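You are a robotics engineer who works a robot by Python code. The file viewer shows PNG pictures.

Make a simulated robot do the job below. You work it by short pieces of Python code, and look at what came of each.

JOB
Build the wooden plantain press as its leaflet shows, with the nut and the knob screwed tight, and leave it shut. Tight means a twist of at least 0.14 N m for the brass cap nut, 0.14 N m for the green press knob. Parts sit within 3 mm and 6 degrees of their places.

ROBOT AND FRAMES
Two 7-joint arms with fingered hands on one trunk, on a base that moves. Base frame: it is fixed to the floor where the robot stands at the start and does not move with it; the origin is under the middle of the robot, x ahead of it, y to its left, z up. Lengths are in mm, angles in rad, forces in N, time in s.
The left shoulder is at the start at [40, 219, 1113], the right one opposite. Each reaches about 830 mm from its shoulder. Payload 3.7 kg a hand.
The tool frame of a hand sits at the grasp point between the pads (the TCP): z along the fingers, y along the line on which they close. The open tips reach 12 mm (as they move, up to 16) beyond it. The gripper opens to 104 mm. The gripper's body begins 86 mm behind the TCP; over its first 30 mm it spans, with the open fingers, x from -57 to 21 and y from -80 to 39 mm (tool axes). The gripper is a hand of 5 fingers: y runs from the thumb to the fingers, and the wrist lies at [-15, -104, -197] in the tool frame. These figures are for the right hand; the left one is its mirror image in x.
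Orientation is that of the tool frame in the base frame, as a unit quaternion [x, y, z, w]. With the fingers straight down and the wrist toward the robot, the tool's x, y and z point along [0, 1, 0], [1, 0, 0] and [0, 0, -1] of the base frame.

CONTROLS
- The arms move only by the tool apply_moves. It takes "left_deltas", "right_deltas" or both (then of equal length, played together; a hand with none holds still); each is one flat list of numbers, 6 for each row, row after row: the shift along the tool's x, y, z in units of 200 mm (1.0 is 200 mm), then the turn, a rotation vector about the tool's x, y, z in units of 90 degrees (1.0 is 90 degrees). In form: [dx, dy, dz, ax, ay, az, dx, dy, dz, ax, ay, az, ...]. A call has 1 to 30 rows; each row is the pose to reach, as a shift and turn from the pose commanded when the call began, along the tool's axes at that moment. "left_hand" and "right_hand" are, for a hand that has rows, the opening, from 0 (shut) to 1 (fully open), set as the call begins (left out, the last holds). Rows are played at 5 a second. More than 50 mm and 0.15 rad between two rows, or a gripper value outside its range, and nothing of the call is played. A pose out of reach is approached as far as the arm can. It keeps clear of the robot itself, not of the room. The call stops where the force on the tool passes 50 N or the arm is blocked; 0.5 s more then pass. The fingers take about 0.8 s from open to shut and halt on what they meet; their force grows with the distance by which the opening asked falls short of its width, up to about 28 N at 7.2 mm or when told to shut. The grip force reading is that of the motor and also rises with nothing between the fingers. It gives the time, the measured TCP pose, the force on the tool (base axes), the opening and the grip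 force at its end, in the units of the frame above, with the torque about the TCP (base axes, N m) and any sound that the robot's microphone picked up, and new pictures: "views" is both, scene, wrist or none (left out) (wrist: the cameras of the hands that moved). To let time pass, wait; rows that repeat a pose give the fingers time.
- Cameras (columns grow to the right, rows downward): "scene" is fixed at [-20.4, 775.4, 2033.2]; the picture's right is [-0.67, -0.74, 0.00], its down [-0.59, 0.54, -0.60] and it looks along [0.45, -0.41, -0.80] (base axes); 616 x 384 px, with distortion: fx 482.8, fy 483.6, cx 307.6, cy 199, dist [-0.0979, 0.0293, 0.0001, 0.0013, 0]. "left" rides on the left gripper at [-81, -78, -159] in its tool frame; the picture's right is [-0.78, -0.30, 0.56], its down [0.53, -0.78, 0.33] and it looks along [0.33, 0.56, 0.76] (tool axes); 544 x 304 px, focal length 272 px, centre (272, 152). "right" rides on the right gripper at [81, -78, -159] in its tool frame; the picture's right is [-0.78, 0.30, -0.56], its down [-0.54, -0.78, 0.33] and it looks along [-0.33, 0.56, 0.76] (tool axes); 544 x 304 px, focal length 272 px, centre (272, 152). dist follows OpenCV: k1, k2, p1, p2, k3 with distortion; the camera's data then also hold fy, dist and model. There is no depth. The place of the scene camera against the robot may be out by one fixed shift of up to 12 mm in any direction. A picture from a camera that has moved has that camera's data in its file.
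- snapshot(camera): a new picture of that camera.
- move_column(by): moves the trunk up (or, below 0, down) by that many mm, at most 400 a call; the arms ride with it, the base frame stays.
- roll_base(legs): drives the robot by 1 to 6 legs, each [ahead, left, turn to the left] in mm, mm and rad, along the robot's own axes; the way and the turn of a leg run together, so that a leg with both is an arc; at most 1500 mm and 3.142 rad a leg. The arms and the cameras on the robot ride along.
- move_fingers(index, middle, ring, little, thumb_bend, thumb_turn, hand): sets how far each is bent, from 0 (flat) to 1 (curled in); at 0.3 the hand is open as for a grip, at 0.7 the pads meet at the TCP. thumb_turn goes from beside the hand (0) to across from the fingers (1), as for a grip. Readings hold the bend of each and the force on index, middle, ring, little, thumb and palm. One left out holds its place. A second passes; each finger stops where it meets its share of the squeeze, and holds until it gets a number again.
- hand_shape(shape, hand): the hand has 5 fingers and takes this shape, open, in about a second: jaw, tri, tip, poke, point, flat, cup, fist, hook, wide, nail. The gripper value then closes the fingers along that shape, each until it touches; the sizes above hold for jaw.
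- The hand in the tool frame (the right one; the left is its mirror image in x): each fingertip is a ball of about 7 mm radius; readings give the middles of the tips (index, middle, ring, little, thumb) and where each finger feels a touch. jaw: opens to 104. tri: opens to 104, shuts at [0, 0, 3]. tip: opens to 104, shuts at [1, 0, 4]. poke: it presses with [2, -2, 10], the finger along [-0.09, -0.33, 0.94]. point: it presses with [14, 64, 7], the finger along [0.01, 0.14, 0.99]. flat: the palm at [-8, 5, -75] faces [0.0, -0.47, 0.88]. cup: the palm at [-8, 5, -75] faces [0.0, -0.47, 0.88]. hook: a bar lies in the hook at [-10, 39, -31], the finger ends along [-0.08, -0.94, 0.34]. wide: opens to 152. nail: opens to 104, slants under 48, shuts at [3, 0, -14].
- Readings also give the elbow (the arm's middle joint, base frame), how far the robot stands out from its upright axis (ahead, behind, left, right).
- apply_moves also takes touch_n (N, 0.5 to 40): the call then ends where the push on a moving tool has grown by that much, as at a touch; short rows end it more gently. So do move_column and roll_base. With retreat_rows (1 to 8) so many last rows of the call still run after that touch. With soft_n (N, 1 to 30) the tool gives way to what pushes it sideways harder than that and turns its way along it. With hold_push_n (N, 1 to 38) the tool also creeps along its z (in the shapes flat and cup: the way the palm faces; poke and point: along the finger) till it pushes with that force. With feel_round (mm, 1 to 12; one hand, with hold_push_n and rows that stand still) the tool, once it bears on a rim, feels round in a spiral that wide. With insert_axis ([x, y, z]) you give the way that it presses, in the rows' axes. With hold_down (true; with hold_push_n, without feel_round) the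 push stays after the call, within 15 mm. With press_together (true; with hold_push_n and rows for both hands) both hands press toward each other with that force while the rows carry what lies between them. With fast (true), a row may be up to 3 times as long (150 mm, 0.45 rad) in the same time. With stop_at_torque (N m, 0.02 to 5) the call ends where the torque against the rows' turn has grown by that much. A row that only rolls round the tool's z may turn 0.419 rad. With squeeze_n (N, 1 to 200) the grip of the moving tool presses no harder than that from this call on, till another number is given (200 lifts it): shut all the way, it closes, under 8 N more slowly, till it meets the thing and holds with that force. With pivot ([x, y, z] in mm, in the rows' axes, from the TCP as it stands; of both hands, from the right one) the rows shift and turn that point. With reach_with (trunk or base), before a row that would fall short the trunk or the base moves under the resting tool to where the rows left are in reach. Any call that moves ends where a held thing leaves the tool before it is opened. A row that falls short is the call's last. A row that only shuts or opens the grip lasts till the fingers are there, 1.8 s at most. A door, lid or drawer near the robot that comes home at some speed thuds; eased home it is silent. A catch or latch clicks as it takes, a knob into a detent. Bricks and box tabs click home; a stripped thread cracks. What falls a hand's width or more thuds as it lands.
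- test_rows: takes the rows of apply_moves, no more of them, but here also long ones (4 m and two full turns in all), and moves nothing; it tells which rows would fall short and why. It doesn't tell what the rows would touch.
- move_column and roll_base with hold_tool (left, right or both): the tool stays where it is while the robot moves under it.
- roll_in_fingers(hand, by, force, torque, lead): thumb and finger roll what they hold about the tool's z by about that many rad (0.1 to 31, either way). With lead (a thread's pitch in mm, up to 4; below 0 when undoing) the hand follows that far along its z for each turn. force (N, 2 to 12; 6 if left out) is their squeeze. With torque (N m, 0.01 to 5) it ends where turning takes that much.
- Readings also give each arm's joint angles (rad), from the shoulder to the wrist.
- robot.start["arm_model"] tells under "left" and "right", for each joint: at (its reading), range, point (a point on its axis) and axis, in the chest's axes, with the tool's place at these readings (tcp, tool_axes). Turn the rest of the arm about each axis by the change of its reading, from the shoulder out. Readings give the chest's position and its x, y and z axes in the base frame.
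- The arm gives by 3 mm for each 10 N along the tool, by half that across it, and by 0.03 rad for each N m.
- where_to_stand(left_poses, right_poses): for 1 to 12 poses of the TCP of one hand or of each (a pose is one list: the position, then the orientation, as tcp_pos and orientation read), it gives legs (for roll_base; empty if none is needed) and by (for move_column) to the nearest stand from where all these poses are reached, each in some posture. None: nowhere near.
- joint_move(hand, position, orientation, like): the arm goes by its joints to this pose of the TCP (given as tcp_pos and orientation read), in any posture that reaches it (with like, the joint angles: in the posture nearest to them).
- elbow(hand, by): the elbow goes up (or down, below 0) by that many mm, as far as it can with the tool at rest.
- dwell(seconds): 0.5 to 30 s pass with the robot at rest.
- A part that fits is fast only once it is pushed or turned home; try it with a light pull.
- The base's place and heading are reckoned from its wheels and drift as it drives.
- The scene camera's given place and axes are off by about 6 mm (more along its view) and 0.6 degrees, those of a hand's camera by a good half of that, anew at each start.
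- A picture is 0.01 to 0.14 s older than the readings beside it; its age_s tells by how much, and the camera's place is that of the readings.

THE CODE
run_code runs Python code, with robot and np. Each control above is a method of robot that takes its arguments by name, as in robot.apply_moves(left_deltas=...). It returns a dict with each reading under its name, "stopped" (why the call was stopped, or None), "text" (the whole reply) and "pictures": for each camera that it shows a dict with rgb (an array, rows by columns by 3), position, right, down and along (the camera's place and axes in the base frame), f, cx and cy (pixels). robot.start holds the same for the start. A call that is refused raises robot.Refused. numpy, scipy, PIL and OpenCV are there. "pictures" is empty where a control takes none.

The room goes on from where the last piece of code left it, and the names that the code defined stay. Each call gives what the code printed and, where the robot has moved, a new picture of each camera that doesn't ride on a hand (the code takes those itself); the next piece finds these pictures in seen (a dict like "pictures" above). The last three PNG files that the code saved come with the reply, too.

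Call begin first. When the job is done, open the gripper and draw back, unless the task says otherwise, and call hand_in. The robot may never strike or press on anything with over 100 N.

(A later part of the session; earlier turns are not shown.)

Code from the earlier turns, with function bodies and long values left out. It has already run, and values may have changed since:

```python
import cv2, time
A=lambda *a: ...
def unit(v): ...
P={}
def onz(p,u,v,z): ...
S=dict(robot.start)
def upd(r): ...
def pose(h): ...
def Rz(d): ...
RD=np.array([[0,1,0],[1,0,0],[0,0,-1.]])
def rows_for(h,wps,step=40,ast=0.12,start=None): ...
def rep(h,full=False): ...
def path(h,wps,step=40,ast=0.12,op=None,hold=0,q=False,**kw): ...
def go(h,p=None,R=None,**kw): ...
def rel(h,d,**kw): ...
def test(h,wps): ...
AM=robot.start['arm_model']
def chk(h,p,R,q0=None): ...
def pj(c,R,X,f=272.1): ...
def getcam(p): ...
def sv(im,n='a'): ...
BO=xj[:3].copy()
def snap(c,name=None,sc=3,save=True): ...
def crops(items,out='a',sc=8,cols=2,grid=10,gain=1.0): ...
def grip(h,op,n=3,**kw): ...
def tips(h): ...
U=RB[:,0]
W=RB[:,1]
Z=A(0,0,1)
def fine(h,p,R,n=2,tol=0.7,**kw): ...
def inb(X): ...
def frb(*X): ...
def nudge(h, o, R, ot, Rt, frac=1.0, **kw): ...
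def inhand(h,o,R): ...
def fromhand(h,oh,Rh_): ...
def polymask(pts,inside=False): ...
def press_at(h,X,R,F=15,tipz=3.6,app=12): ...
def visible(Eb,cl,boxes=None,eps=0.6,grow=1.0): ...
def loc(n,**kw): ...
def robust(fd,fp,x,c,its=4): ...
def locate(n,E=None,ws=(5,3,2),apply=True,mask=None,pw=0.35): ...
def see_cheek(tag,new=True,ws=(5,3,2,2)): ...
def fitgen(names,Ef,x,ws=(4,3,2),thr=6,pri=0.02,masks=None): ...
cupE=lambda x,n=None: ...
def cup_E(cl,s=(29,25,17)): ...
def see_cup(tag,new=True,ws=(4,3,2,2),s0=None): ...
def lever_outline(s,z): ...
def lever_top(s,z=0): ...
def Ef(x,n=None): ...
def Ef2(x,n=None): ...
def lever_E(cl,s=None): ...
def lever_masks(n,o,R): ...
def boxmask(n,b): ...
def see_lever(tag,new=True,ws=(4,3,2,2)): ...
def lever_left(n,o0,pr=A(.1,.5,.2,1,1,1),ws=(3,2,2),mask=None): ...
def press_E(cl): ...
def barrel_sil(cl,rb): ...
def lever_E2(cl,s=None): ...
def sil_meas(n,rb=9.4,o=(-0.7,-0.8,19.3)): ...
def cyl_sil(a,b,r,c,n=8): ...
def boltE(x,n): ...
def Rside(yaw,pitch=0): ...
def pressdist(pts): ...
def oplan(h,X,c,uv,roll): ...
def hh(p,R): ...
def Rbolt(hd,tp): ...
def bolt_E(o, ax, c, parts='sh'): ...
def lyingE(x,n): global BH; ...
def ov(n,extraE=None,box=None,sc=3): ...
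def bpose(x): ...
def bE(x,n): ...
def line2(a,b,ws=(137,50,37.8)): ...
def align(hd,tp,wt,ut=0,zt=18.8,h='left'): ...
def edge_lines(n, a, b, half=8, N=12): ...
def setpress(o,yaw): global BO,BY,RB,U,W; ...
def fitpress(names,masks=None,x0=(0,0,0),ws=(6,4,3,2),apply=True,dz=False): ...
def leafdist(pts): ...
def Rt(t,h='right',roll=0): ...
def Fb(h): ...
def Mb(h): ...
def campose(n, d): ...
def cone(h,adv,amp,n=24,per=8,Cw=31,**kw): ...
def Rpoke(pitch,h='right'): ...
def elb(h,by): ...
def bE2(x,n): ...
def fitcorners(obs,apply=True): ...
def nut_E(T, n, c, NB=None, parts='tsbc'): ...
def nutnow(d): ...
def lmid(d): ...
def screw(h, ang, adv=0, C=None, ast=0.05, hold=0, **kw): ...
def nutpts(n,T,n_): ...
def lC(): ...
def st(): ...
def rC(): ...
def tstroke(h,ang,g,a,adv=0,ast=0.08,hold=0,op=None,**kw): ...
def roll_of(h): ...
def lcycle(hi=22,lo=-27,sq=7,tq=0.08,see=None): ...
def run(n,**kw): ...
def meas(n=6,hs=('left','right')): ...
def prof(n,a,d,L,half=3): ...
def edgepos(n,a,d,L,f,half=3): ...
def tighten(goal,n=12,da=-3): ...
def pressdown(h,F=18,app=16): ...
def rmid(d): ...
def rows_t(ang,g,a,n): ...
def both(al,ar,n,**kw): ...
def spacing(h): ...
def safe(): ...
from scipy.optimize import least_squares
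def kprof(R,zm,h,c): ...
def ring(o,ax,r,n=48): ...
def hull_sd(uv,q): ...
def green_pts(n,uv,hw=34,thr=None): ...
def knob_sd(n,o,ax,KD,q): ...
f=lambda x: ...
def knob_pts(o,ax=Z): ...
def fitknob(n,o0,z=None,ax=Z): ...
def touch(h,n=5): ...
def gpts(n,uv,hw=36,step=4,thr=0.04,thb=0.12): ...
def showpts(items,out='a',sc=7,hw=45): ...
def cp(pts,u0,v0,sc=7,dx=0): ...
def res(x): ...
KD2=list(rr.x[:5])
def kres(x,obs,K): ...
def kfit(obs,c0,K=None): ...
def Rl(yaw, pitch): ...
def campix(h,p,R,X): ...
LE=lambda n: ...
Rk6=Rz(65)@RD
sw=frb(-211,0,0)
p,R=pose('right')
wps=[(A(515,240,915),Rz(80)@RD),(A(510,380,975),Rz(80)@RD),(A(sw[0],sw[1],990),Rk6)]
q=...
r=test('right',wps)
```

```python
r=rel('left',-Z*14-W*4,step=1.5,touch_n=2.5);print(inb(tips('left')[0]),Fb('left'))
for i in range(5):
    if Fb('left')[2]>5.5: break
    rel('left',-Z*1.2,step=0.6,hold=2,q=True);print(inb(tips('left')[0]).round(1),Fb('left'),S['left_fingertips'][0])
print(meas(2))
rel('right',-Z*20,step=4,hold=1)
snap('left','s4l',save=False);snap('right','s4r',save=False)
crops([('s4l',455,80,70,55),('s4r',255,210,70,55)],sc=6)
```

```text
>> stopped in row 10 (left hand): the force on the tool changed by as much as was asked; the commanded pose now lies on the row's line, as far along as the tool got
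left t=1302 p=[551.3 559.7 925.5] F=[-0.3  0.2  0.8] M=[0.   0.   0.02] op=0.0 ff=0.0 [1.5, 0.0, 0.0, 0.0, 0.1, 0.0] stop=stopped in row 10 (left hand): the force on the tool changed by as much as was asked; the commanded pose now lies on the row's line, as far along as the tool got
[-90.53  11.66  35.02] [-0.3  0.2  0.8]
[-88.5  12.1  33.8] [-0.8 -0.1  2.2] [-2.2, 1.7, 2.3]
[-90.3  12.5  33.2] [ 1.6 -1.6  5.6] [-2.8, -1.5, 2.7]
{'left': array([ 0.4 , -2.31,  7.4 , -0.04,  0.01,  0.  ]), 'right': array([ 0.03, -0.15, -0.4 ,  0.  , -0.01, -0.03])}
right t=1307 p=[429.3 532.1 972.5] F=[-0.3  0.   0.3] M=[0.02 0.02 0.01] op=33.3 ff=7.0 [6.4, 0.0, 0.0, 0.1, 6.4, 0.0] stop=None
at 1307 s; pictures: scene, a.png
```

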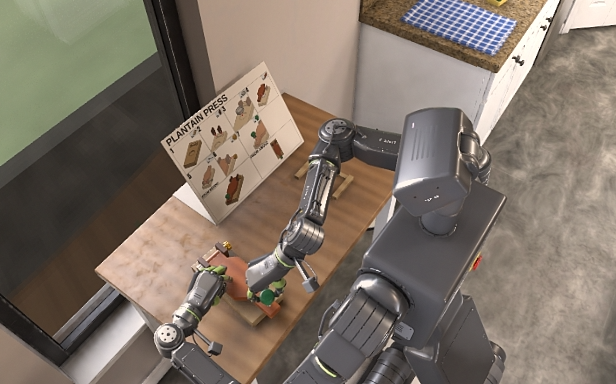

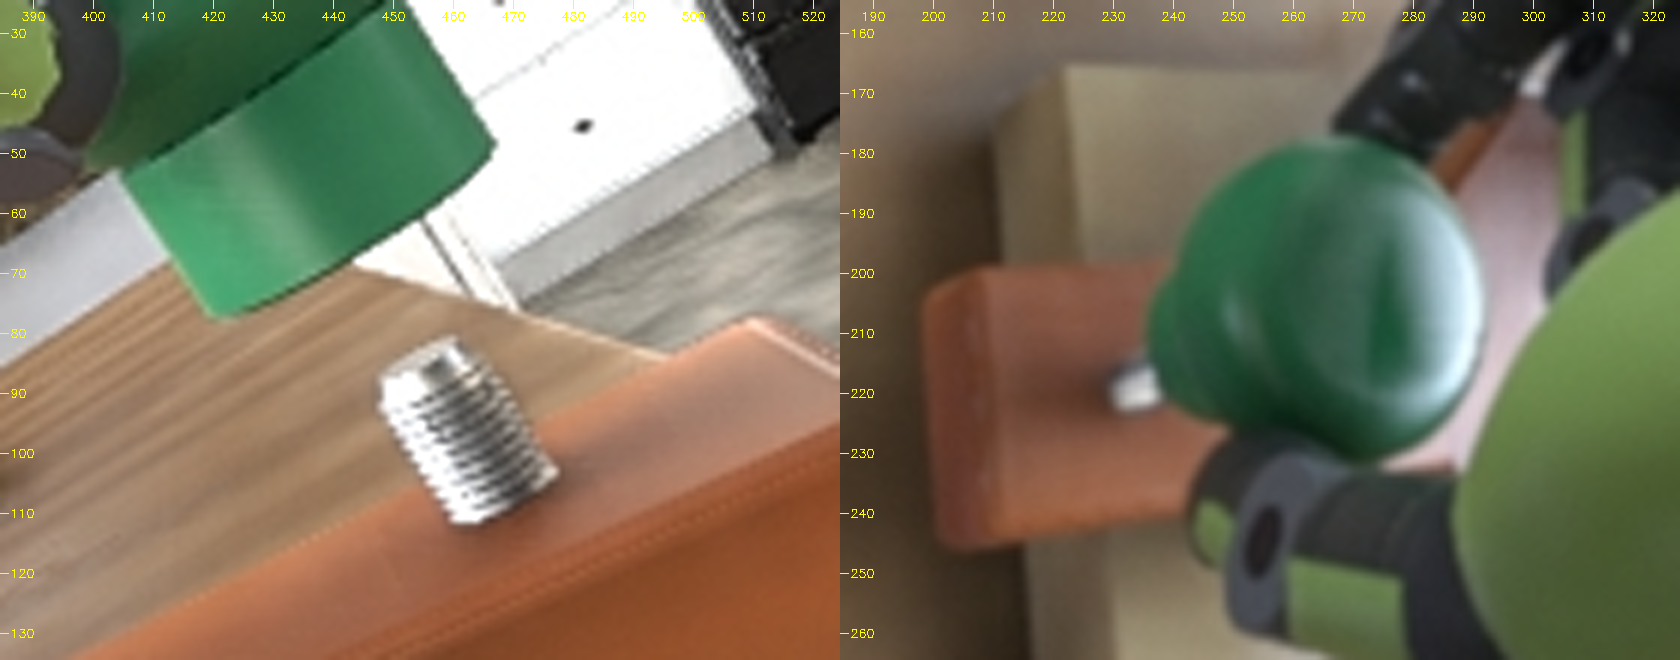

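```python
def cyl_sd(n,o,ax,prof,q):
    return hull_sd(pj(*getcam(n),np.vstack([ring(o+ax*z,ax,r) for r,z in prof])),q)
qs=cp([(455,520),(470,524),(500,512),(535,492),(558,470),(540,440),(510,398),(483,360),(457,340),(430,345),(400,362),(378,385),(382,408),(405,448),(430,485)],385,25,6)
qk=cp([(122,182),(165,248),(208,313),(225,318),(260,308),(300,290),(350,262),(420,218),(480,168),(497,143),(455,72),(415,5)],385,25,6)
def sres(x):
    o=frb(x[0],0,x[1]);r,h,c=x[2:5];return cyl_sd('s4l',o,unit(Z+U*x[5]/10),[(r,0),(r,h-c),(r-c,h)],qs)
rr=least_squares(sres,[-211,28.5,4.2,12,1,0]);print('stud',rr.x.round(2),rr.fun.std());sx=rr.x
def kres2(x,w):
    o=frb(x[0],w,x[1]);ax=unit(Z+U*x[3]/10+W*x[4]/10);return np.r_[cyl_sd('s4l',o,ax,[(x[2]-0.4,0),(x[2],0.4),(x[2],25)],qk),0.1*x[4]]
for w in (-2,0,2):
    rr=least_squares(kres2,[-211,54,10.5,0,0],args=(w,));print('knob',w,rr.x.round(2),rr.fun.std())
print('tcp',inb(pose('right')[0]))
crops([('s3r',235,215,35,28),('s4r',235,215,35,28)],sc=12)
```

```text
stud [-212.18   29.2     3.86   13.46    1.04    0.1 ] 0.19228479746309868
knob -2 [-213.01   54.46   11.31    0.01    0.34] 0.13627537622931513
knob 0 [-212.97   54.78   11.17    0.01    0.33] 0.13626339249423938
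knob 2 [-212.94   55.1    11.03    0.01    0.33] 0.1362525560155202
tcp [-213.56    0.58   83.16]
at 1307 s; pictures: a.png
```

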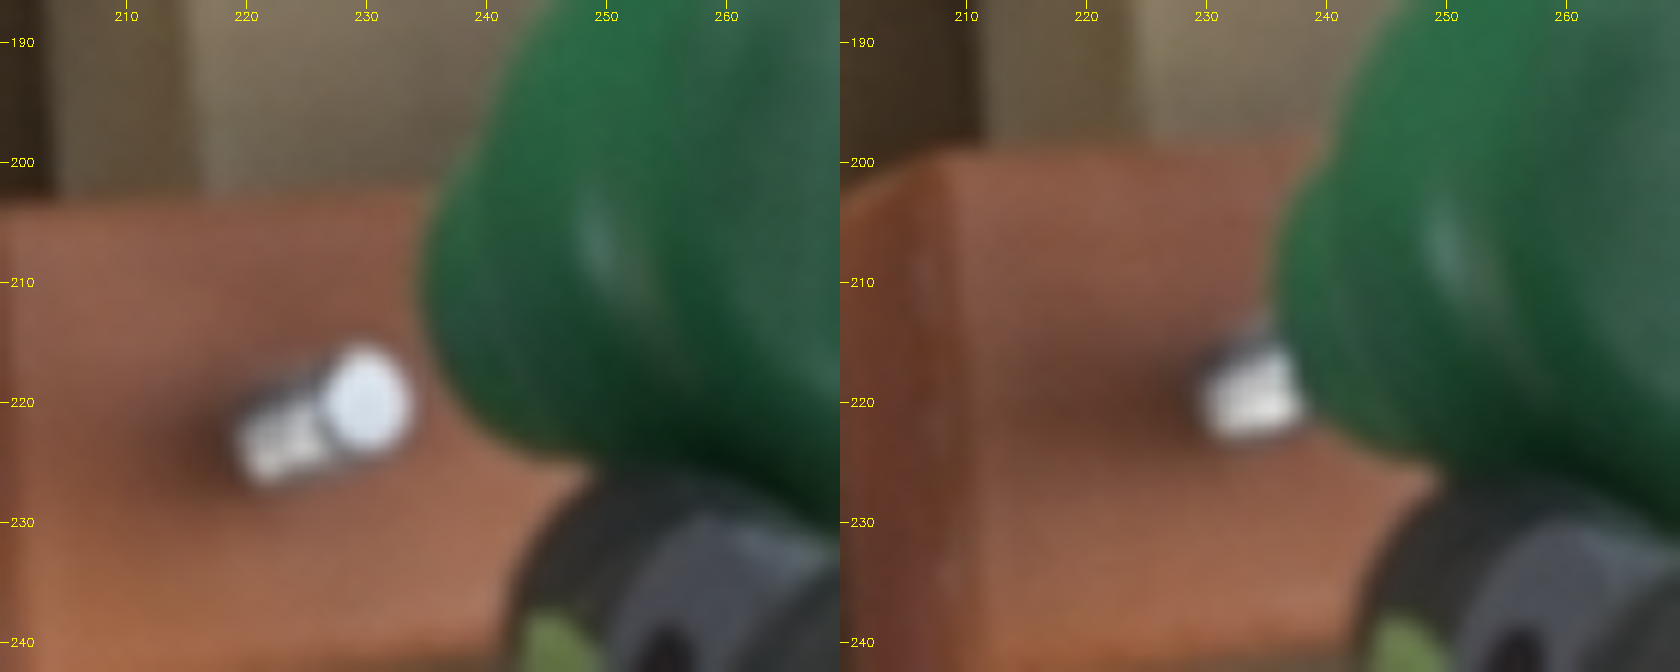

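```python
qr=cp([(1146,330),(1152,290),(1178,258),(1195,215),(1240,165),(1290,142),(1330,137),(1420,162),(1462,215),(1483,290),(1475,360),(1440,425),(1400,452),(1152,370),(1175,405),(1215,422)],185,155,6,dx=840)
p4=P['s4r']['tool'][0];p3=P['s3r']['tool'][0]
def kres3(x,tilt):
    o=A(x[0],x[1],p4[2]-28.5);ax=unit(Z+U*x[2]/10+W*x[3]/10)
    return np.r_[knob_sd('s4r',o,ax,[x[4]]+list(KD2[1:4])+[x[5]],qr),tilt*x[2],tilt*x[3],0.5*(x[4]-18.7),0.5*(x[5]-10.75)]
for tilt in (10,0.3):
    rr=least_squares(kres3,[p4[0],p4[1],0,0,18.7,10.75],args=(tilt,));kb=A(rr.x[0],rr.x[1],p4[2]-28.5);print('knob bottom',inb(kb).round(2),rr.x[2:].round(2),rr.fun.std().round(2))
for gap in (11,12.1,13,14):
    s3=onz(P['s3r'],230,219.6,p4[2]-28.5-gap);print(gap,'stud top from s3r',inb(s3).round(2),'D',inb(kb)-inb(s3))
# the handle's edges and the stud's foot in s4r
zt=p4[2]-28.5-12.6-13.5
for uv in [(215,198.8),(235,198.2),(215,242.5),(235,240.5),(232.7,218.3)]: print(uv,inb(onz(P['s4r'],*uv,zt)).round(1))
for uv in [(205,203),(225,202.2),(205,242),(228,240.3),(222.5,222)]: print(uv,inb(onz(P['s3r'],*uv,zt)).round(1))
```

```text
knob bottom [-213.11    0.47   54.66] [ 0.   -0.01 18.5  10.95] 0.29
knob bottom [-213.1     0.67   54.66] [ 0.   -0.1  18.5  11.01] 0.28
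11 stud top from s3r [-214.31   -4.24   43.66] D [ 1.21  4.91 11.  ]
12.1 stud top from s3r [-213.77   -4.13   42.56] D [ 0.67  4.8  12.1 ]
13 stud top from s3r [-213.32   -4.04   41.66] D [ 0.22  4.71 13.  ]
14 stud top from s3r [-212.83   -3.94   40.66] D [-0.27  4.61 14.  ]
(215, 198.8) [-227.8   15.8   28.6]
(235, 198.2) [-209.2   15.4   28.6]
(215, 242.5) [-231.2  -18.9   28.6]
(235, 240.5) [-213.7  -19.7   28.6]
(232.7, 218.3) [-213.5   -1.6   28.6]
(205, 203) [-229.3   13.8   28.6]
(225, 202.2) [-210.    13.4   28.6]
(205, 242) [-232.   -19.    28.6]
(228, 240.3) [-210.9  -20.4   28.6]
(222.5, 222) [-214.4   -4.2   28.6]
at 1307 s; pictures: none, as the robot has not moved
```

```python
tg=pose('right')[0]+U*0.8-W*2.7
fine('right',tg,Rk6,n=3,tol=0.5)
snap('left','s5l',save=False);snap('right','s5r',save=False)
def studpts(o,h=13.5,r=3.9): return np.vstack([ring(o,Z,r,12),ring(o+Z*h,Z,r-1,10),ring(o+Z*(h-1),Z,r,12)])
def kb_now(n):
    p,R=P[n]['tool'];return p+R@KT
KT=P['s4r']['tool'][1].T@(kb-p4);print(KT)
k=kb_now('s5r');print(inb(k))
crops([('s5r',235,215,35,28,np.vstack([studpts(A(k[0],k[1],BO[2]+28.6)),ring(k,Z,10.95,24)])),('s5r',235,215,35,28)],sc=12)
crops([('s5l',455,80,70,55,np.vstack([studpts(frb(-212.18,0,29.2))]))],'b',sc=6,cols=1)
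```

```text
right t=1311 p=[431.7 530.4 973. ] F=[-0.4  0.  -0.5] M=[ 0.03 -0.03 -0.02] op=33.3 ff=6.6 [6.4, 0.0, 0.0, 0.1, 6.4, 0.1] stop=None
[-0.39  0.33 28.5 ]
[-210.9    -1.28   55.16]
at 1311 s; pictures: scene, a.png, b.png
```

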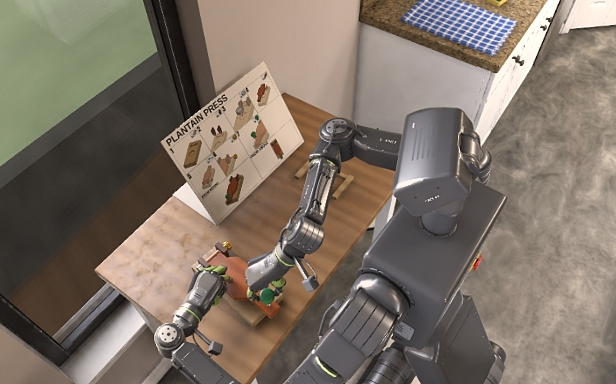

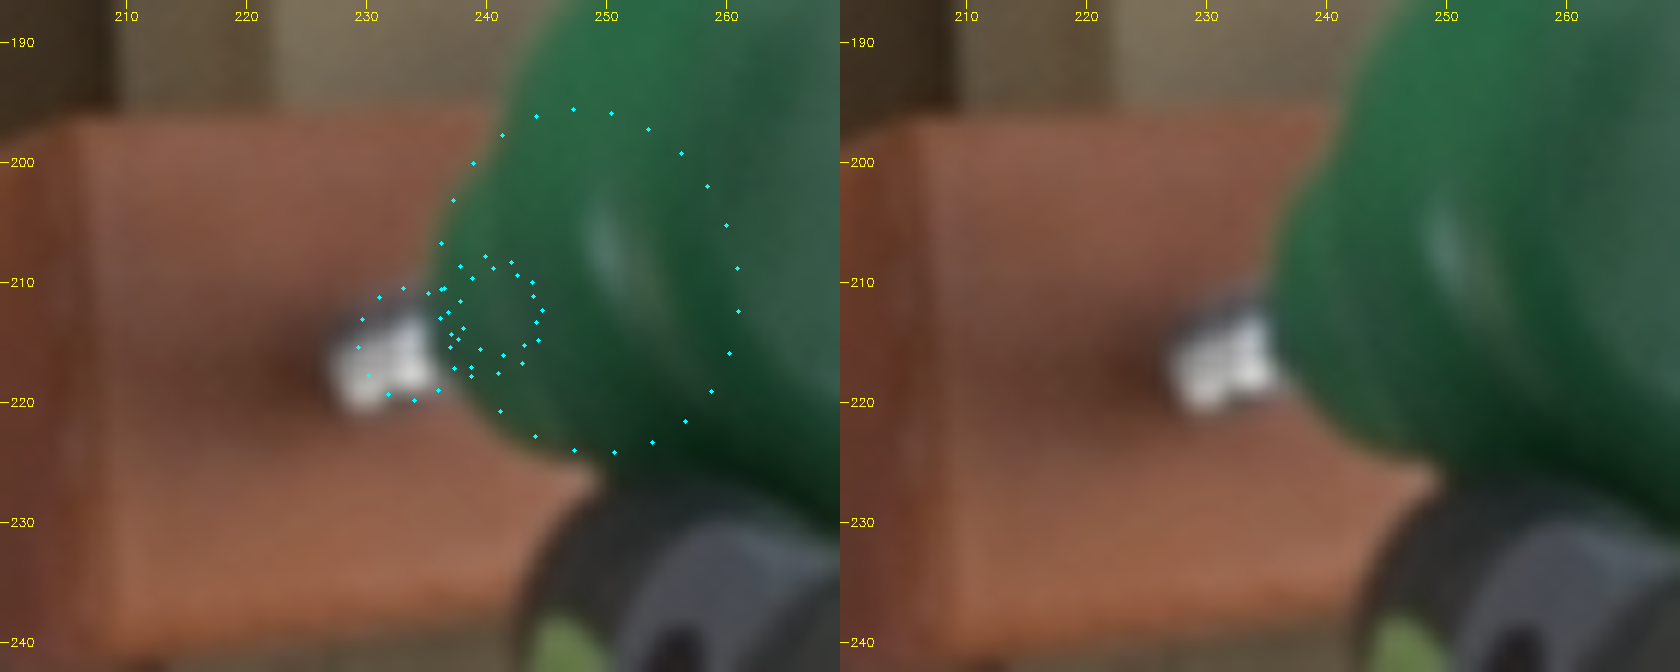

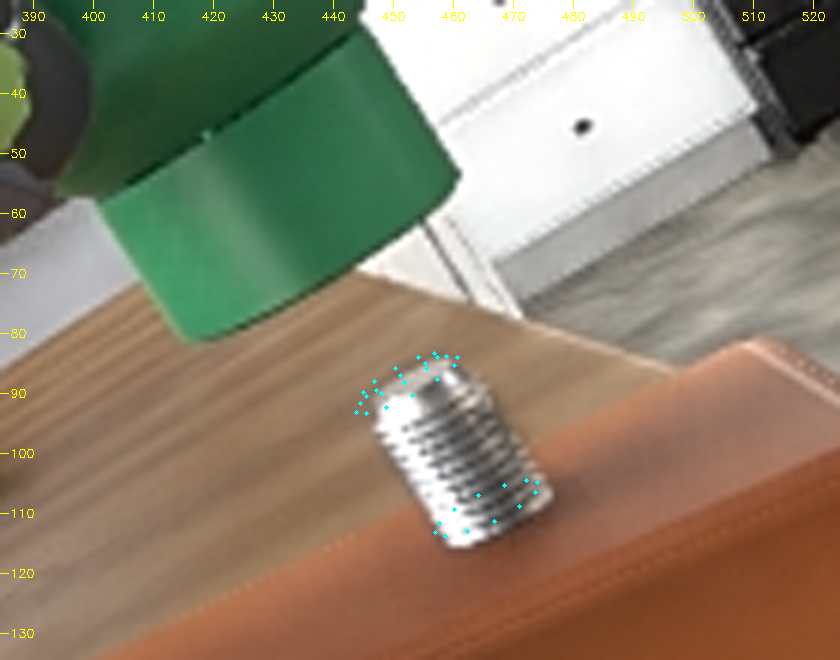

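```python
p,R=pose('right');tg=p-U*1.5-W*0.3-Z*9
go('right',tg,Rk6,step=2,hold=2)
def look(tag):
    snap('left',tag+'l',save=False);snap('right',tag+'r',save=False)
    k=kb_now(tag+'r');print('knob bottom (kin)',inb(k).round(1),'F',Fb('right'),Fb('left'))
    crops([(tag+'l',452,88,52,42),(tag+'r',245,212,52,42,np.vstack([studpts(A(k[0],k[1],BO[2]+28.6)),ring(k,Z,10.95,24)]))],sc=8)
look('s6')
```

```text
right t=1313 p=[430.9 529.5 965.2] F=[-0.3 -0.2 -0.6] M=[0.01 0.03 0.  ] op=33.3 ff=7.2 [6.4, 0.1, 0.0, 0.0, 6.5, 0.0] stop=None
knob bottom (kin) [-211.6   -2.1   47.4] F [-0.3 -0.2 -0.6] [-1.6 -0.4  9.8]
at 1313 s; pictures: scene, a.png
```

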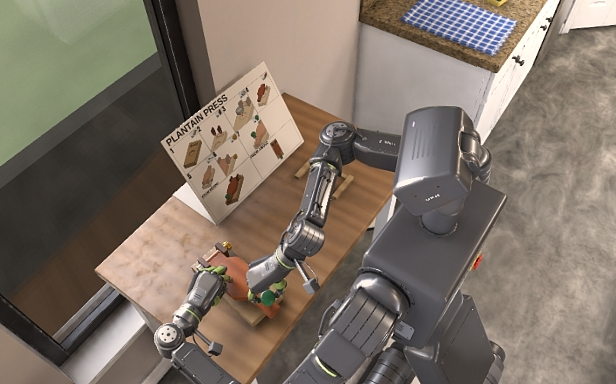

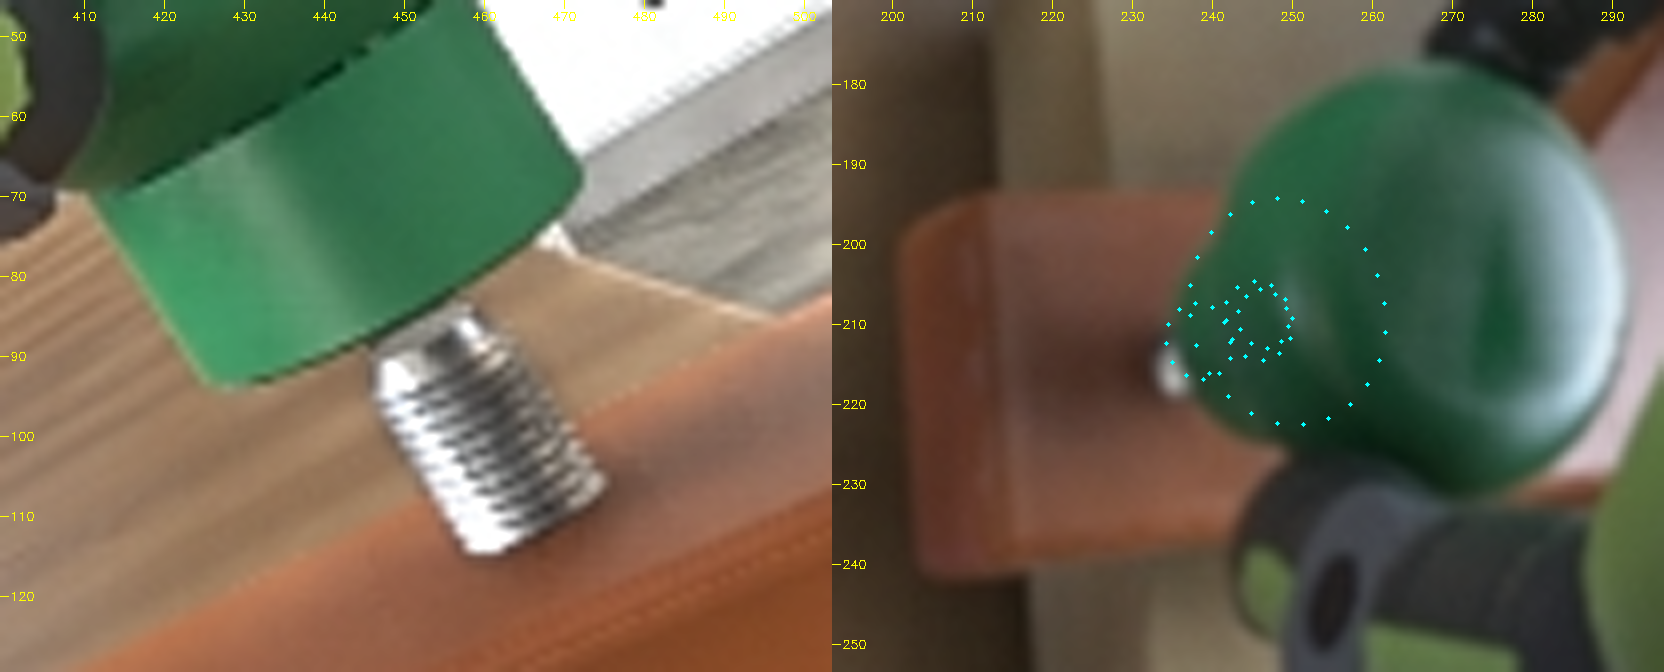

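```python
p,R=pose('right')
r=go('right',p-Z*14-U*0.3-W*0.2,Rk6,step=0.7,touch_n=1.8,hold=1)
look('s7');st()
```

```text
>> stopped in row 19 (right hand): the force on the tool changed by as much as was asked; the commanded pose now lies on the row's line, as far along as the tool got
right t=1317 p=[430.7 531.  952.2] F=[0.6 1.2 0. ] M=[-0.02 -0.01 -0.02] op=32.9 ff=6.6 [6.1, 0.0, 0.1, 0.0, 5.7, 0.0] stop=stopped in row 19 (right hand): the force on the tool changed by as much as was asked; the commanded pose now lies on the row's line, as far along as the tool got
knob bottom (kin) [-211.6   -0.6   34.4] F [0.7 1.1 0. ] [ 0.6 -1.9  4.2]
  L F [ 0.6 -1.9  4.2] M [-0.01  0.02 -0.03] [-4.2, -7.1, -0.5] [-5.8, -2.8, -40.5] 4.5 
  R F [0.7 1.1 0. ] M [-0.02 -0.01 -0.02] [0.3, 21.4, 3.5] [-0.4, -24.3, 2.4] 6.1
at 1317 s; pictures: scene, a.png
```

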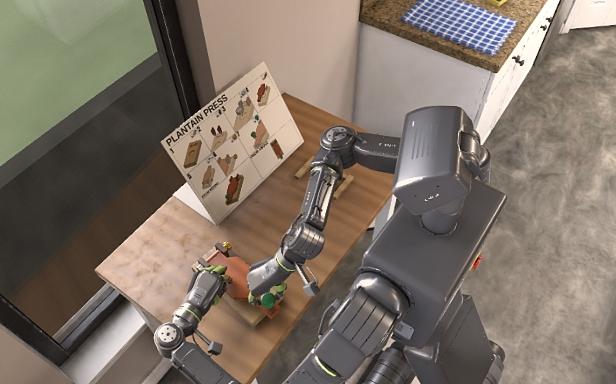

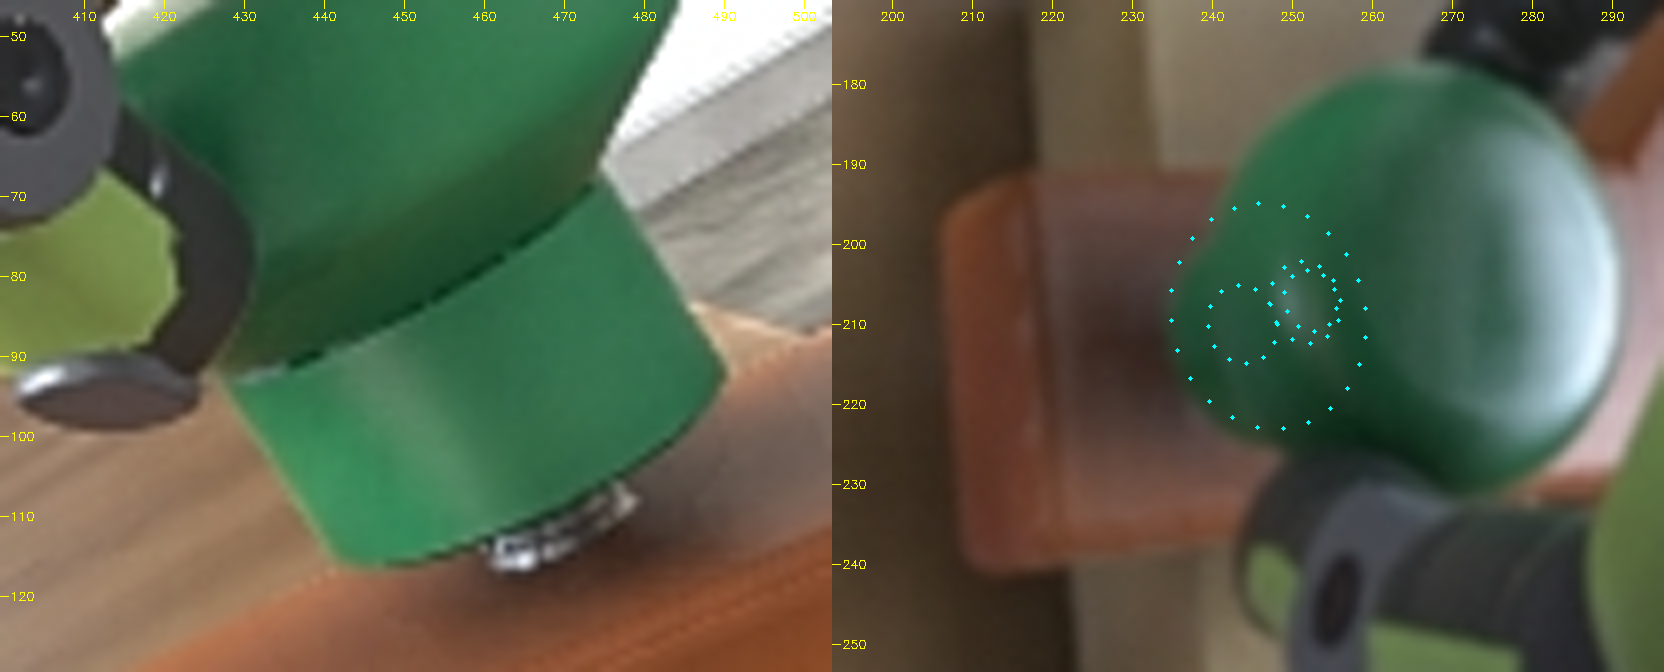

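```python
p,R=pose('right');q=None
for a in (65,50,35,20,65,85,105,120,130):
    print(a,end='');q=chk('right',p,Rz(a)@RD,None if a==65 else q)
for i in range(3):
    rel('right',-Z*0.8,step=0.4,hold=2,q=True);print(inb(pose('right')[0]).round(1),Fb('right'),S['right_fingertips'][0],S['right_fingertips'][4])
    if Fb('right')[2]>1.5: break
print(meas(2))
look('s8')
```

```text
65  chk [431. 531. 952.] e 0.000 q [ 1.25 -0.08 -1.58  1.88  0.72 -1.34  1.05] m 0.32 elb [ 544.  176. 1123.] wr [ 400.  430. 1149.]
50  chk [431. 531. 952.] e 0.000 q [ 1.27 -0.16 -1.61  1.86  0.66 -1.51  1.34] m 0.25 elb [ 537.  198. 1129.] wr [ 375.  441. 1149.]
35  chk [431. 531. 952.] e 0.000 q [ 1.31 -0.24 -1.65  1.82  0.67 -1.66  1.62] m 0.16 elb [ 528.  223. 1142.] wr [ 354.  459. 1149.]
20  chk [431. 531. 952.] e 0.000 q [ 1.37 -0.34 -1.69  1.73  0.76 -1.77  1.89] m 0.07 elb [ 516.  249. 1160.] wr [ 338.  481. 1149.]
65  chk [431. 531. 952.] e 0.000 q [ 1.25 -0.08 -1.58  1.88  0.72 -1.34  1.05] m 0.32 elb [ 544.  176. 1123.] wr [ 400.  430. 1149.]
85  chk [431. 531. 952.] e 0.000 q [ 1.23 -0.02 -1.52  1.83  0.9  -1.16  0.59] m 0.38 elb [ 548.  156. 1115.] wr [ 436.  426. 1149.]
105  chk [431. 531. 952.] e 0.000 q [ 1.2  -0.01 -1.46  1.72  1.18 -1.09  0.07] m 0.39 elb [ 547.  153. 1109.] wr [ 472.  434. 1149.]
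120  chk [431. 531. 952.] e 0.000 q [ 1.19 -0.04 -1.41  1.61  1.38 -1.13 -0.32] m 0.36 elb [ 543.  162. 1106.] wr [ 496.  448. 1149.]
130  chk [431. 531. 952.] e 0.000 q [ 1.18 -0.07 -1.39  1.52  1.5  -1.19 -0.57] m 0.33 elb [ 539.  172. 1106.] wr [ 509.  461. 1149.]
[-213.3   -2.7   63.2] [0.6 1.  2.9] [-0.7, 22.9, 4.3] [-0.4, -24.3, 2.4]
{'left': array([-0.03, -1.15,  4.55, -0.01,  0.  ,  0.03]), 'right': array([-0.71,  0.43,  2.25, -0.01, -0.  ,  0.02])}
knob bottom (kin) [-212.6   -2.7   34.7] F [-0.2 -0.1  1.7] [ 0.7 -1.3  5.1]
at 1319 s; pictures: scene, a.png
```

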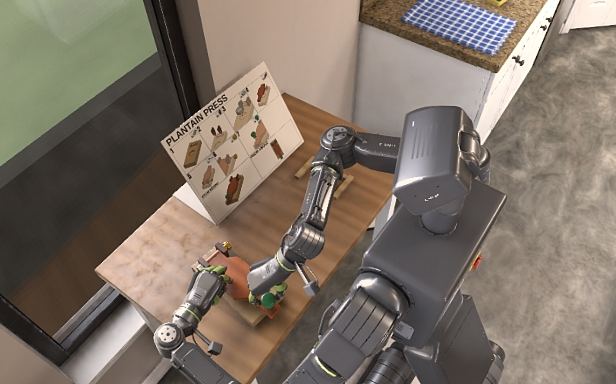

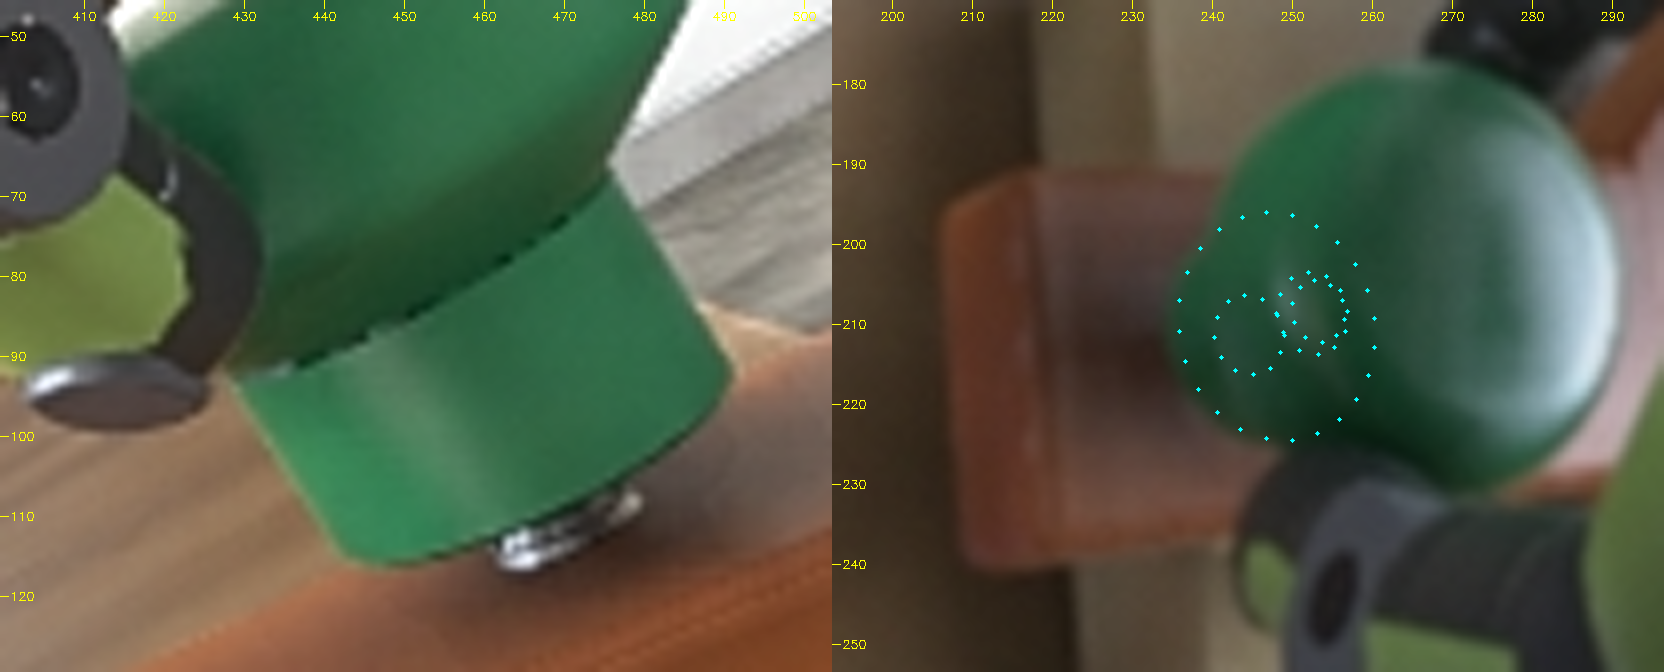

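```python
GK=A(-0.4,-0.6,3.4);AZ=A(0,0,1.)
r,a=tstroke('right',25,GK,AZ,adv=0.1,ast=0.07,hold=1);print(a,r['stopped']);st()
pE,RE=pose('right');print(inb(pE))
grip('right',0.47,n=3);st()
look('s9')
```

```text
25.200738720467836 None
  L F [-0.8 -1.2  3.4] M [-0.02  0.04 -0.04] [-2.2, -6.0, 0.8] [-5.8, -2.8, -40.5] 4.0 
  R F [ 0.4 -1.1  2.9] M [-0.01  0.    0.  ] [-0.7, 22.9, 4.3] [0.0, -24.0, 2.5] 7.0
[-213.32   -2.77   62.96]
  L F [-0.8 -0.   5.7] M [ 0.03  0.02 -0.03] [-3.7, -8.2, 0.5] [-5.8, -2.8, -40.5] 5.1 
  R F [-0.2 -0.2  0.3] M [0.   0.01 0.  ] [-0.1, 31.3, 4.2] [0.4, -31.6, 2.9] 0.0
knob bottom (kin) [-213.3   -2.2   34.7] F [-0.2 -0.2  0.3] [-0.8 -0.   5.7]
at 1323 s; pictures: scene, a.png
```

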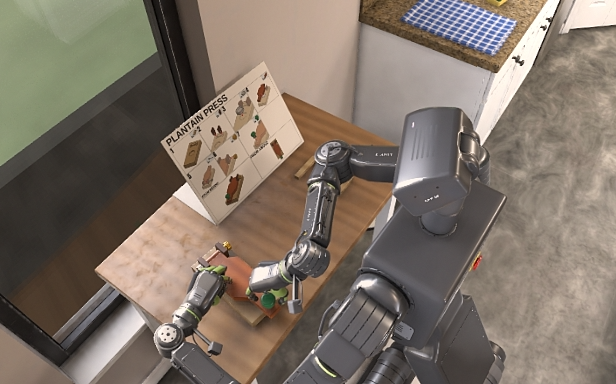

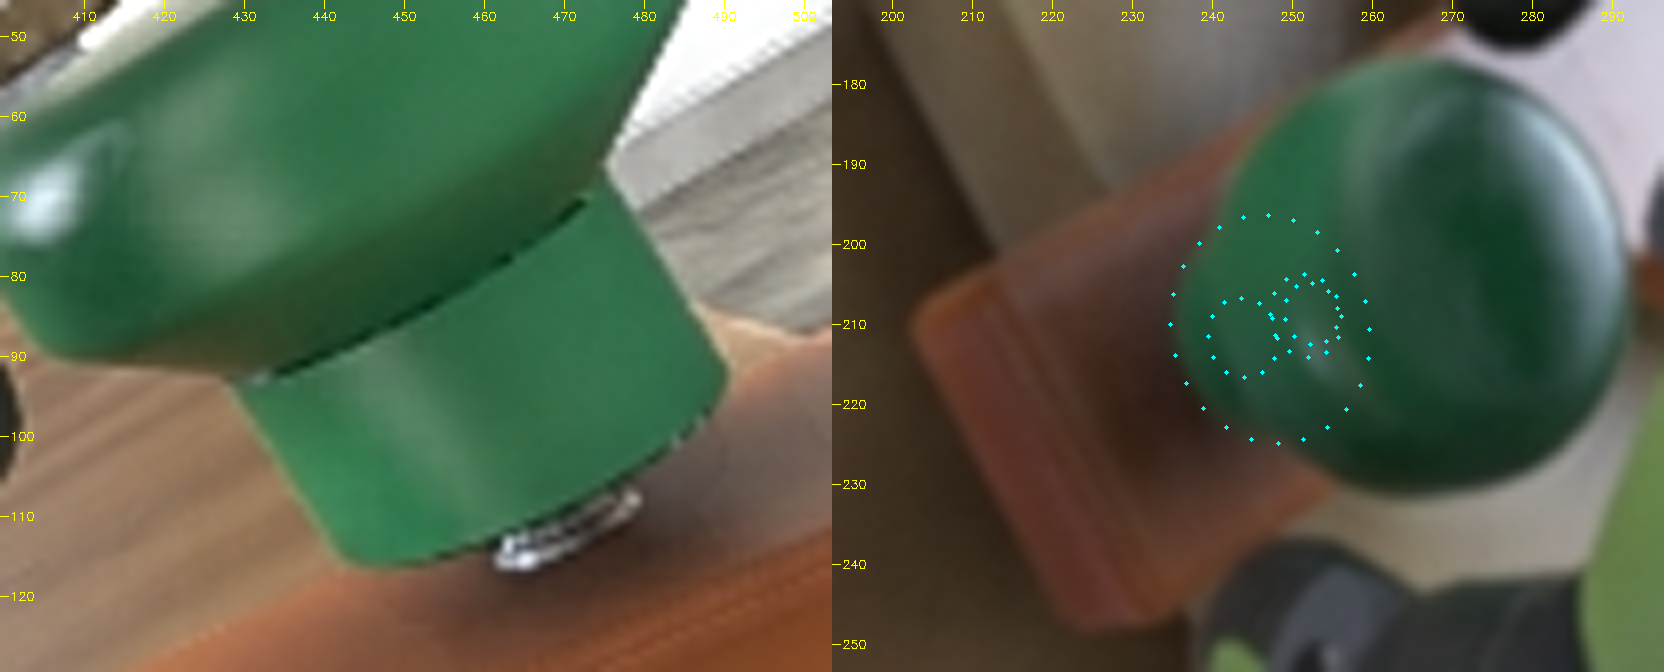

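```python
KD=KD2
KC=frb(-212.8,-2.4,34.6)   # knob bottom centre, by the right arm's kinematics
def kpose(yaw,dz=0):
    R=Rz(yaw)@RD;return KC+Z*(28.5+dz)-R@A(GK[0],GK[1],0),R
def kedge(n):
    im=P[n]['rgb'].astype(float);g=(im[...,1]-im[...,0])/(im.sum(2)+30);out=[]
    for u in (450,452,454,456):
        c=g[95:140,u];i=np.where(c>0)[0]
        if len(i)==0: continue
        i=i.max();out.append(95+i+c[i]/(c[i]-c[i+1]))
    return np.mean(out)
def koff(n):
    p,R=P[n]['tool'];o0=A(KC[0],KC[1],p[2]-28.5)
    q=gpts(n,(266,204),hw=38,thr=0.02)
    rr=least_squares(lambda x:knob_sd(n,o0+A(x[0],x[1],0),Z,KD2,q),[0,0],loss='cauchy',f_scale=0.4)
    o=o0+A(rr.x[0],rr.x[1],0);return R.T@(o-p),o
def kstroke(y0=125,y1=40,sq=7,tq=0.1,push=0.6,pitch=1.25,show=True):
    global KC
    p,R=kpose(y0);go('right',p,R,ast=0.15,op=0.47,hold=1,q=True)
    snap('right','kr',save=False);t,o=koff('kr')
    r=grip('right',0.0,n=5,squeeze_n=sq);F0=Fb('right');sp=spacing('right');t0=A(S['right_fingertips'])[[0,4]]
    r,a=tstroke('right',y0-y1,GK,AZ,adv=push+pitch*(y0-y1)/360,ast=0.11,hold=1,stop_at_torque=tq)
    t1=A(S['right_fingertips'])[[0,4]]
    print('off',t[:2].round(1),'knob',inb(o)[:2].round(1),'F0',F0,'sp %.1f'%sp,'| turned %.0f'%a,'F',Fb('right'),'Mz',Mb('right')[2],'tips',t1.round(1).tolist(),'L',Fb('left'),end=' ')
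    stop=r['stopped']
    if not stop:
        grip('right',0.47,n=2);KC=KC-Z*pitch*a/360
    snap('left','kl',save=False);print('edge %.2f'%kedge('kl'),stop)
    return stop
print(kedge('s9l'),koff('s9r')[0])
for i in range(3):
    if kstroke(): break
look('s10')
```

```text
116.05067801683808 [-0.65  0.94 28.5 ]
off [-1.8  1.6] knob [-210.9   -1.4] F0 [-0.3 -0.4  1.5] sp 48.0 | turned 85 F [-0.1  0.4  1.1] Mz 0.04 tips [[0.7, 22.3, 3.8], [1.0, -25.7, 2.4]] L [-0.  -1.1  3.7] edge 115.25 None
off [-0.9 -4.7] knob [-211.4   -5.2] F0 [-1.1  0.   0.2] sp 46.1 | turned 85 F [ 1.7  0.7 -0.9] Mz 0.02 tips [[-0.7, 20.8, 4.5], [-1.3, -24.9, 3.0]] L [ 0.2 -1.7  4.2] edge 115.88 None
off [-2.1 -2.3] knob [-211.1   -3.2] F0 [-0.8  0.2  0.2] sp 47.3 | turned 85 F [1.4 1.  2.4] Mz 0.01 tips [[0.2, 22.2, 3.9], [0.0, -25.1, 2.9]] L [-1.8  0.9  3.2] edge 113.82 None
knob bottom (kin) [-212.6   -2.3   31.9] F [-0.8  0.9 -0.3] [-0.  -0.4  2.5]
at 1353 s; pictures: scene, a.png
```

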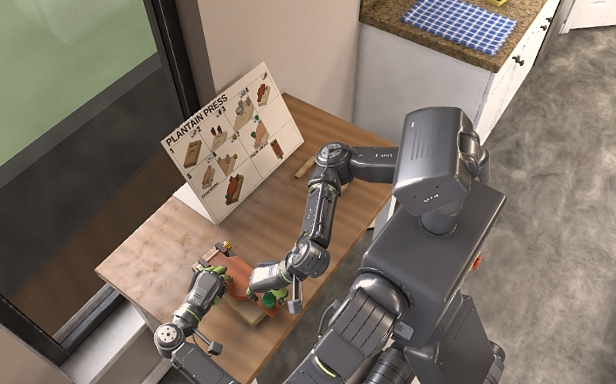

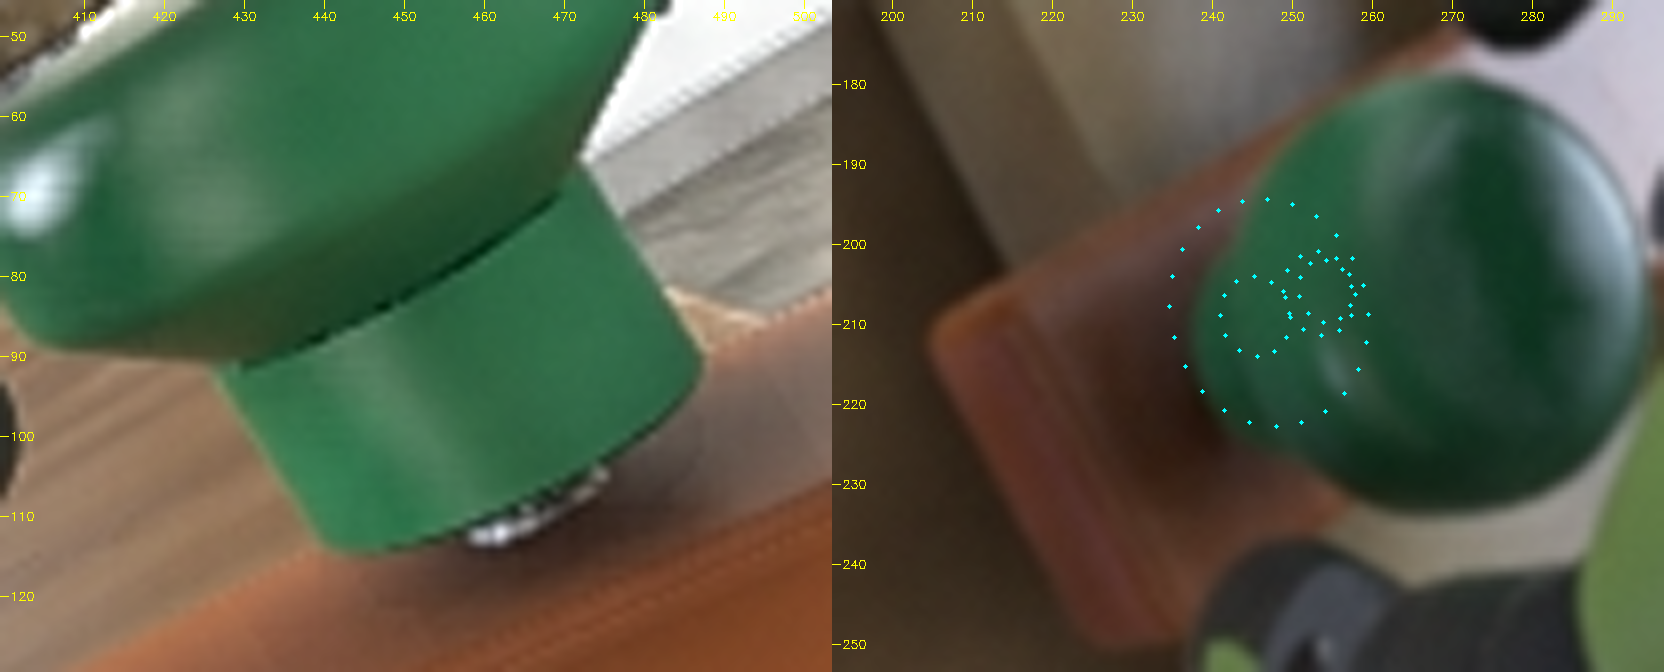

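```python
def kgap(n):
    im=P[n]['rgb'].astype(float);g=(im[...,1]-im[...,0])/(im.sum(2)+30);out=[]
    for u in (449,451,453,455,457):
        c=g[95:145,u];i=np.where(c>0)[0]
        if len(i)==0: continue
        i=i.max();e=95+i+c[i]/(c[i]-c[i+1])
        rr_=im[150:200,u-1:u+2,0].mean(1)-im[150:200,u-1:u+2,1].mean(1);d=-np.diff(cv2.GaussianBlur(rr_[:,None],(1,5),0.8)[:,0]);j=int(np.argmax(d[2:-2]))+2
        b=150+j+0.5+(d[j-1]-d[j+1])/(2*(d[j-1]-2*d[j]+d[j+1]))
        out.append(b-e)
    return np.mean(out)
print([round(kgap(n),2) for n in ('s7l','s8l','s9l','s10l')])
def lpress(F=6,n=4):
    for i in range(n):
        f=np.mean([Fb('left')[2]]+[upd(robot.dwell(seconds=0.5)) and Fb('left')[2]])
        if f>F: break
        R=pose('left')[1];d=R.T@(-Z*1.2)
        r=upd(robot.apply_moves(left_deltas=[float(x) for x in np.r_[d/400,0,0,0,d/200,0,0,0,d/200,0,0,0]]))
    print('left',Fb('left'),S['left_fingertips'][0],inb(tips('left')[0]).round(1))
def shift(h,d,hold=1):
    d=A(d);return upd(robot.apply_moves(**{h+'_deltas':[float(x) for x in np.tile(np.r_[d/200,0,0,0],1+hold)]}))
TURN=25+3*85
def kstroke(ang=85,sq=7,tq=0.1,push=0.4,pitch=1.0,dz=0):
    global TURN
    y=np.degrees(np.arctan2(-pose('right')[1][1,0],-pose('right')[1][0,0]))+90
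    tstroke('right',-(125-y),GK,AZ,adv=-push-dz,ast=0.15,op=0.47,hold=1)
    snap('right','kr',save=False);t,o=koff('kr');e=t[:2]-A(-0.6,0.0)
    if np.abs(e).max()>1.2: shift('right',A(e[0],e[1],0)*0.7)
    r=grip('right',0.0,n=5,squeeze_n=sq);F0=Fb('right');sp=spacing('right');z0=inb(pose('right')[0])[2]
    r,a=tstroke('right',ang,GK,AZ,adv=push+pitch*ang/360,ast=0.11,hold=1,stop_at_torque=tq);TURN+=a
    t1=A(S['right_fingertips'])[[0,4]]
    print('off',t[:2].round(1),'z %.1f'%z0,'F0',F0,'sp %.1f'%sp,'| %.0f/%.0f'%(a,TURN),'F',Fb('right'),'Mz',Mb('right')[2],'tips',t1.round(1).tolist(),'L',Fb('left'),end=' ')
    stop=r['stopped']
    if not stop: grip('right',0.47,n=2)
    snap('left','kl',save=False);print('gap %.2f'%kgap('kl'),stop)
    return stop
lpress()
for i in range(4):
    if kstroke(dz=1.5 if i==0 else 0): break
look('s11')
```

```text
[np.float64(59.17), np.float64(59.21), np.float64(58.88), np.float64(55.91)]
left [-0.8  0.9  7.6] [-3.5, -5.4, 0.7] [-93.7  17.2  33.5]
off [-0.9 -4. ] z 63.7 F0 [-0.2  0.   1.7] sp 45.7 | 85/365 F [-0.9 -0.4  2.2] Mz 0.05 tips [[1.1, 22.0, 4.4], [0.8, -24.3, 3.1]] L [-0.5 -0.6  8.9] gap 56.58 None
off [0.5 2.6] z 62.5 F0 [-0.   0.6  0. ] sp 46.6 | 85/450 F [1.9 1.  1.2] Mz 0.02 tips [[0.2, 22.4, 3.9], [-1.1, -23.4, 2.8]] L [-0.1 -1.3  8.5] gap 55.86 None
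off [-1.  -1.2] z 65.1 F0 [ 0.3 -1.1  1.6] sp 47.1 | 85/535 F [1.2 0.4 2.1] Mz 0.01 tips [[0.8, 21.0, 3.9], [1.4, -24.9, 2.6]] L [ 0.8 -2.1  8. ] gap 54.74 None
off [-2.1 -2.5] z 62.9 F0 [-1.   0.4  0.9] sp 45.0 | 85/621 F [-0.6  0.1  3.5] Mz 0.04 tips [[-0.7, 22.2, 4.1], [-0.3, -24.3, 2.9]] L [ 1.7 -0.3  8. ] gap 54.21 None
knob bottom (kin) [-211.6   -3.3   32.7] F [ 0.4 -0.7  0.5] [-0.2 -0.2  7.8]
at 1399 s; pictures: scene, a.png
```

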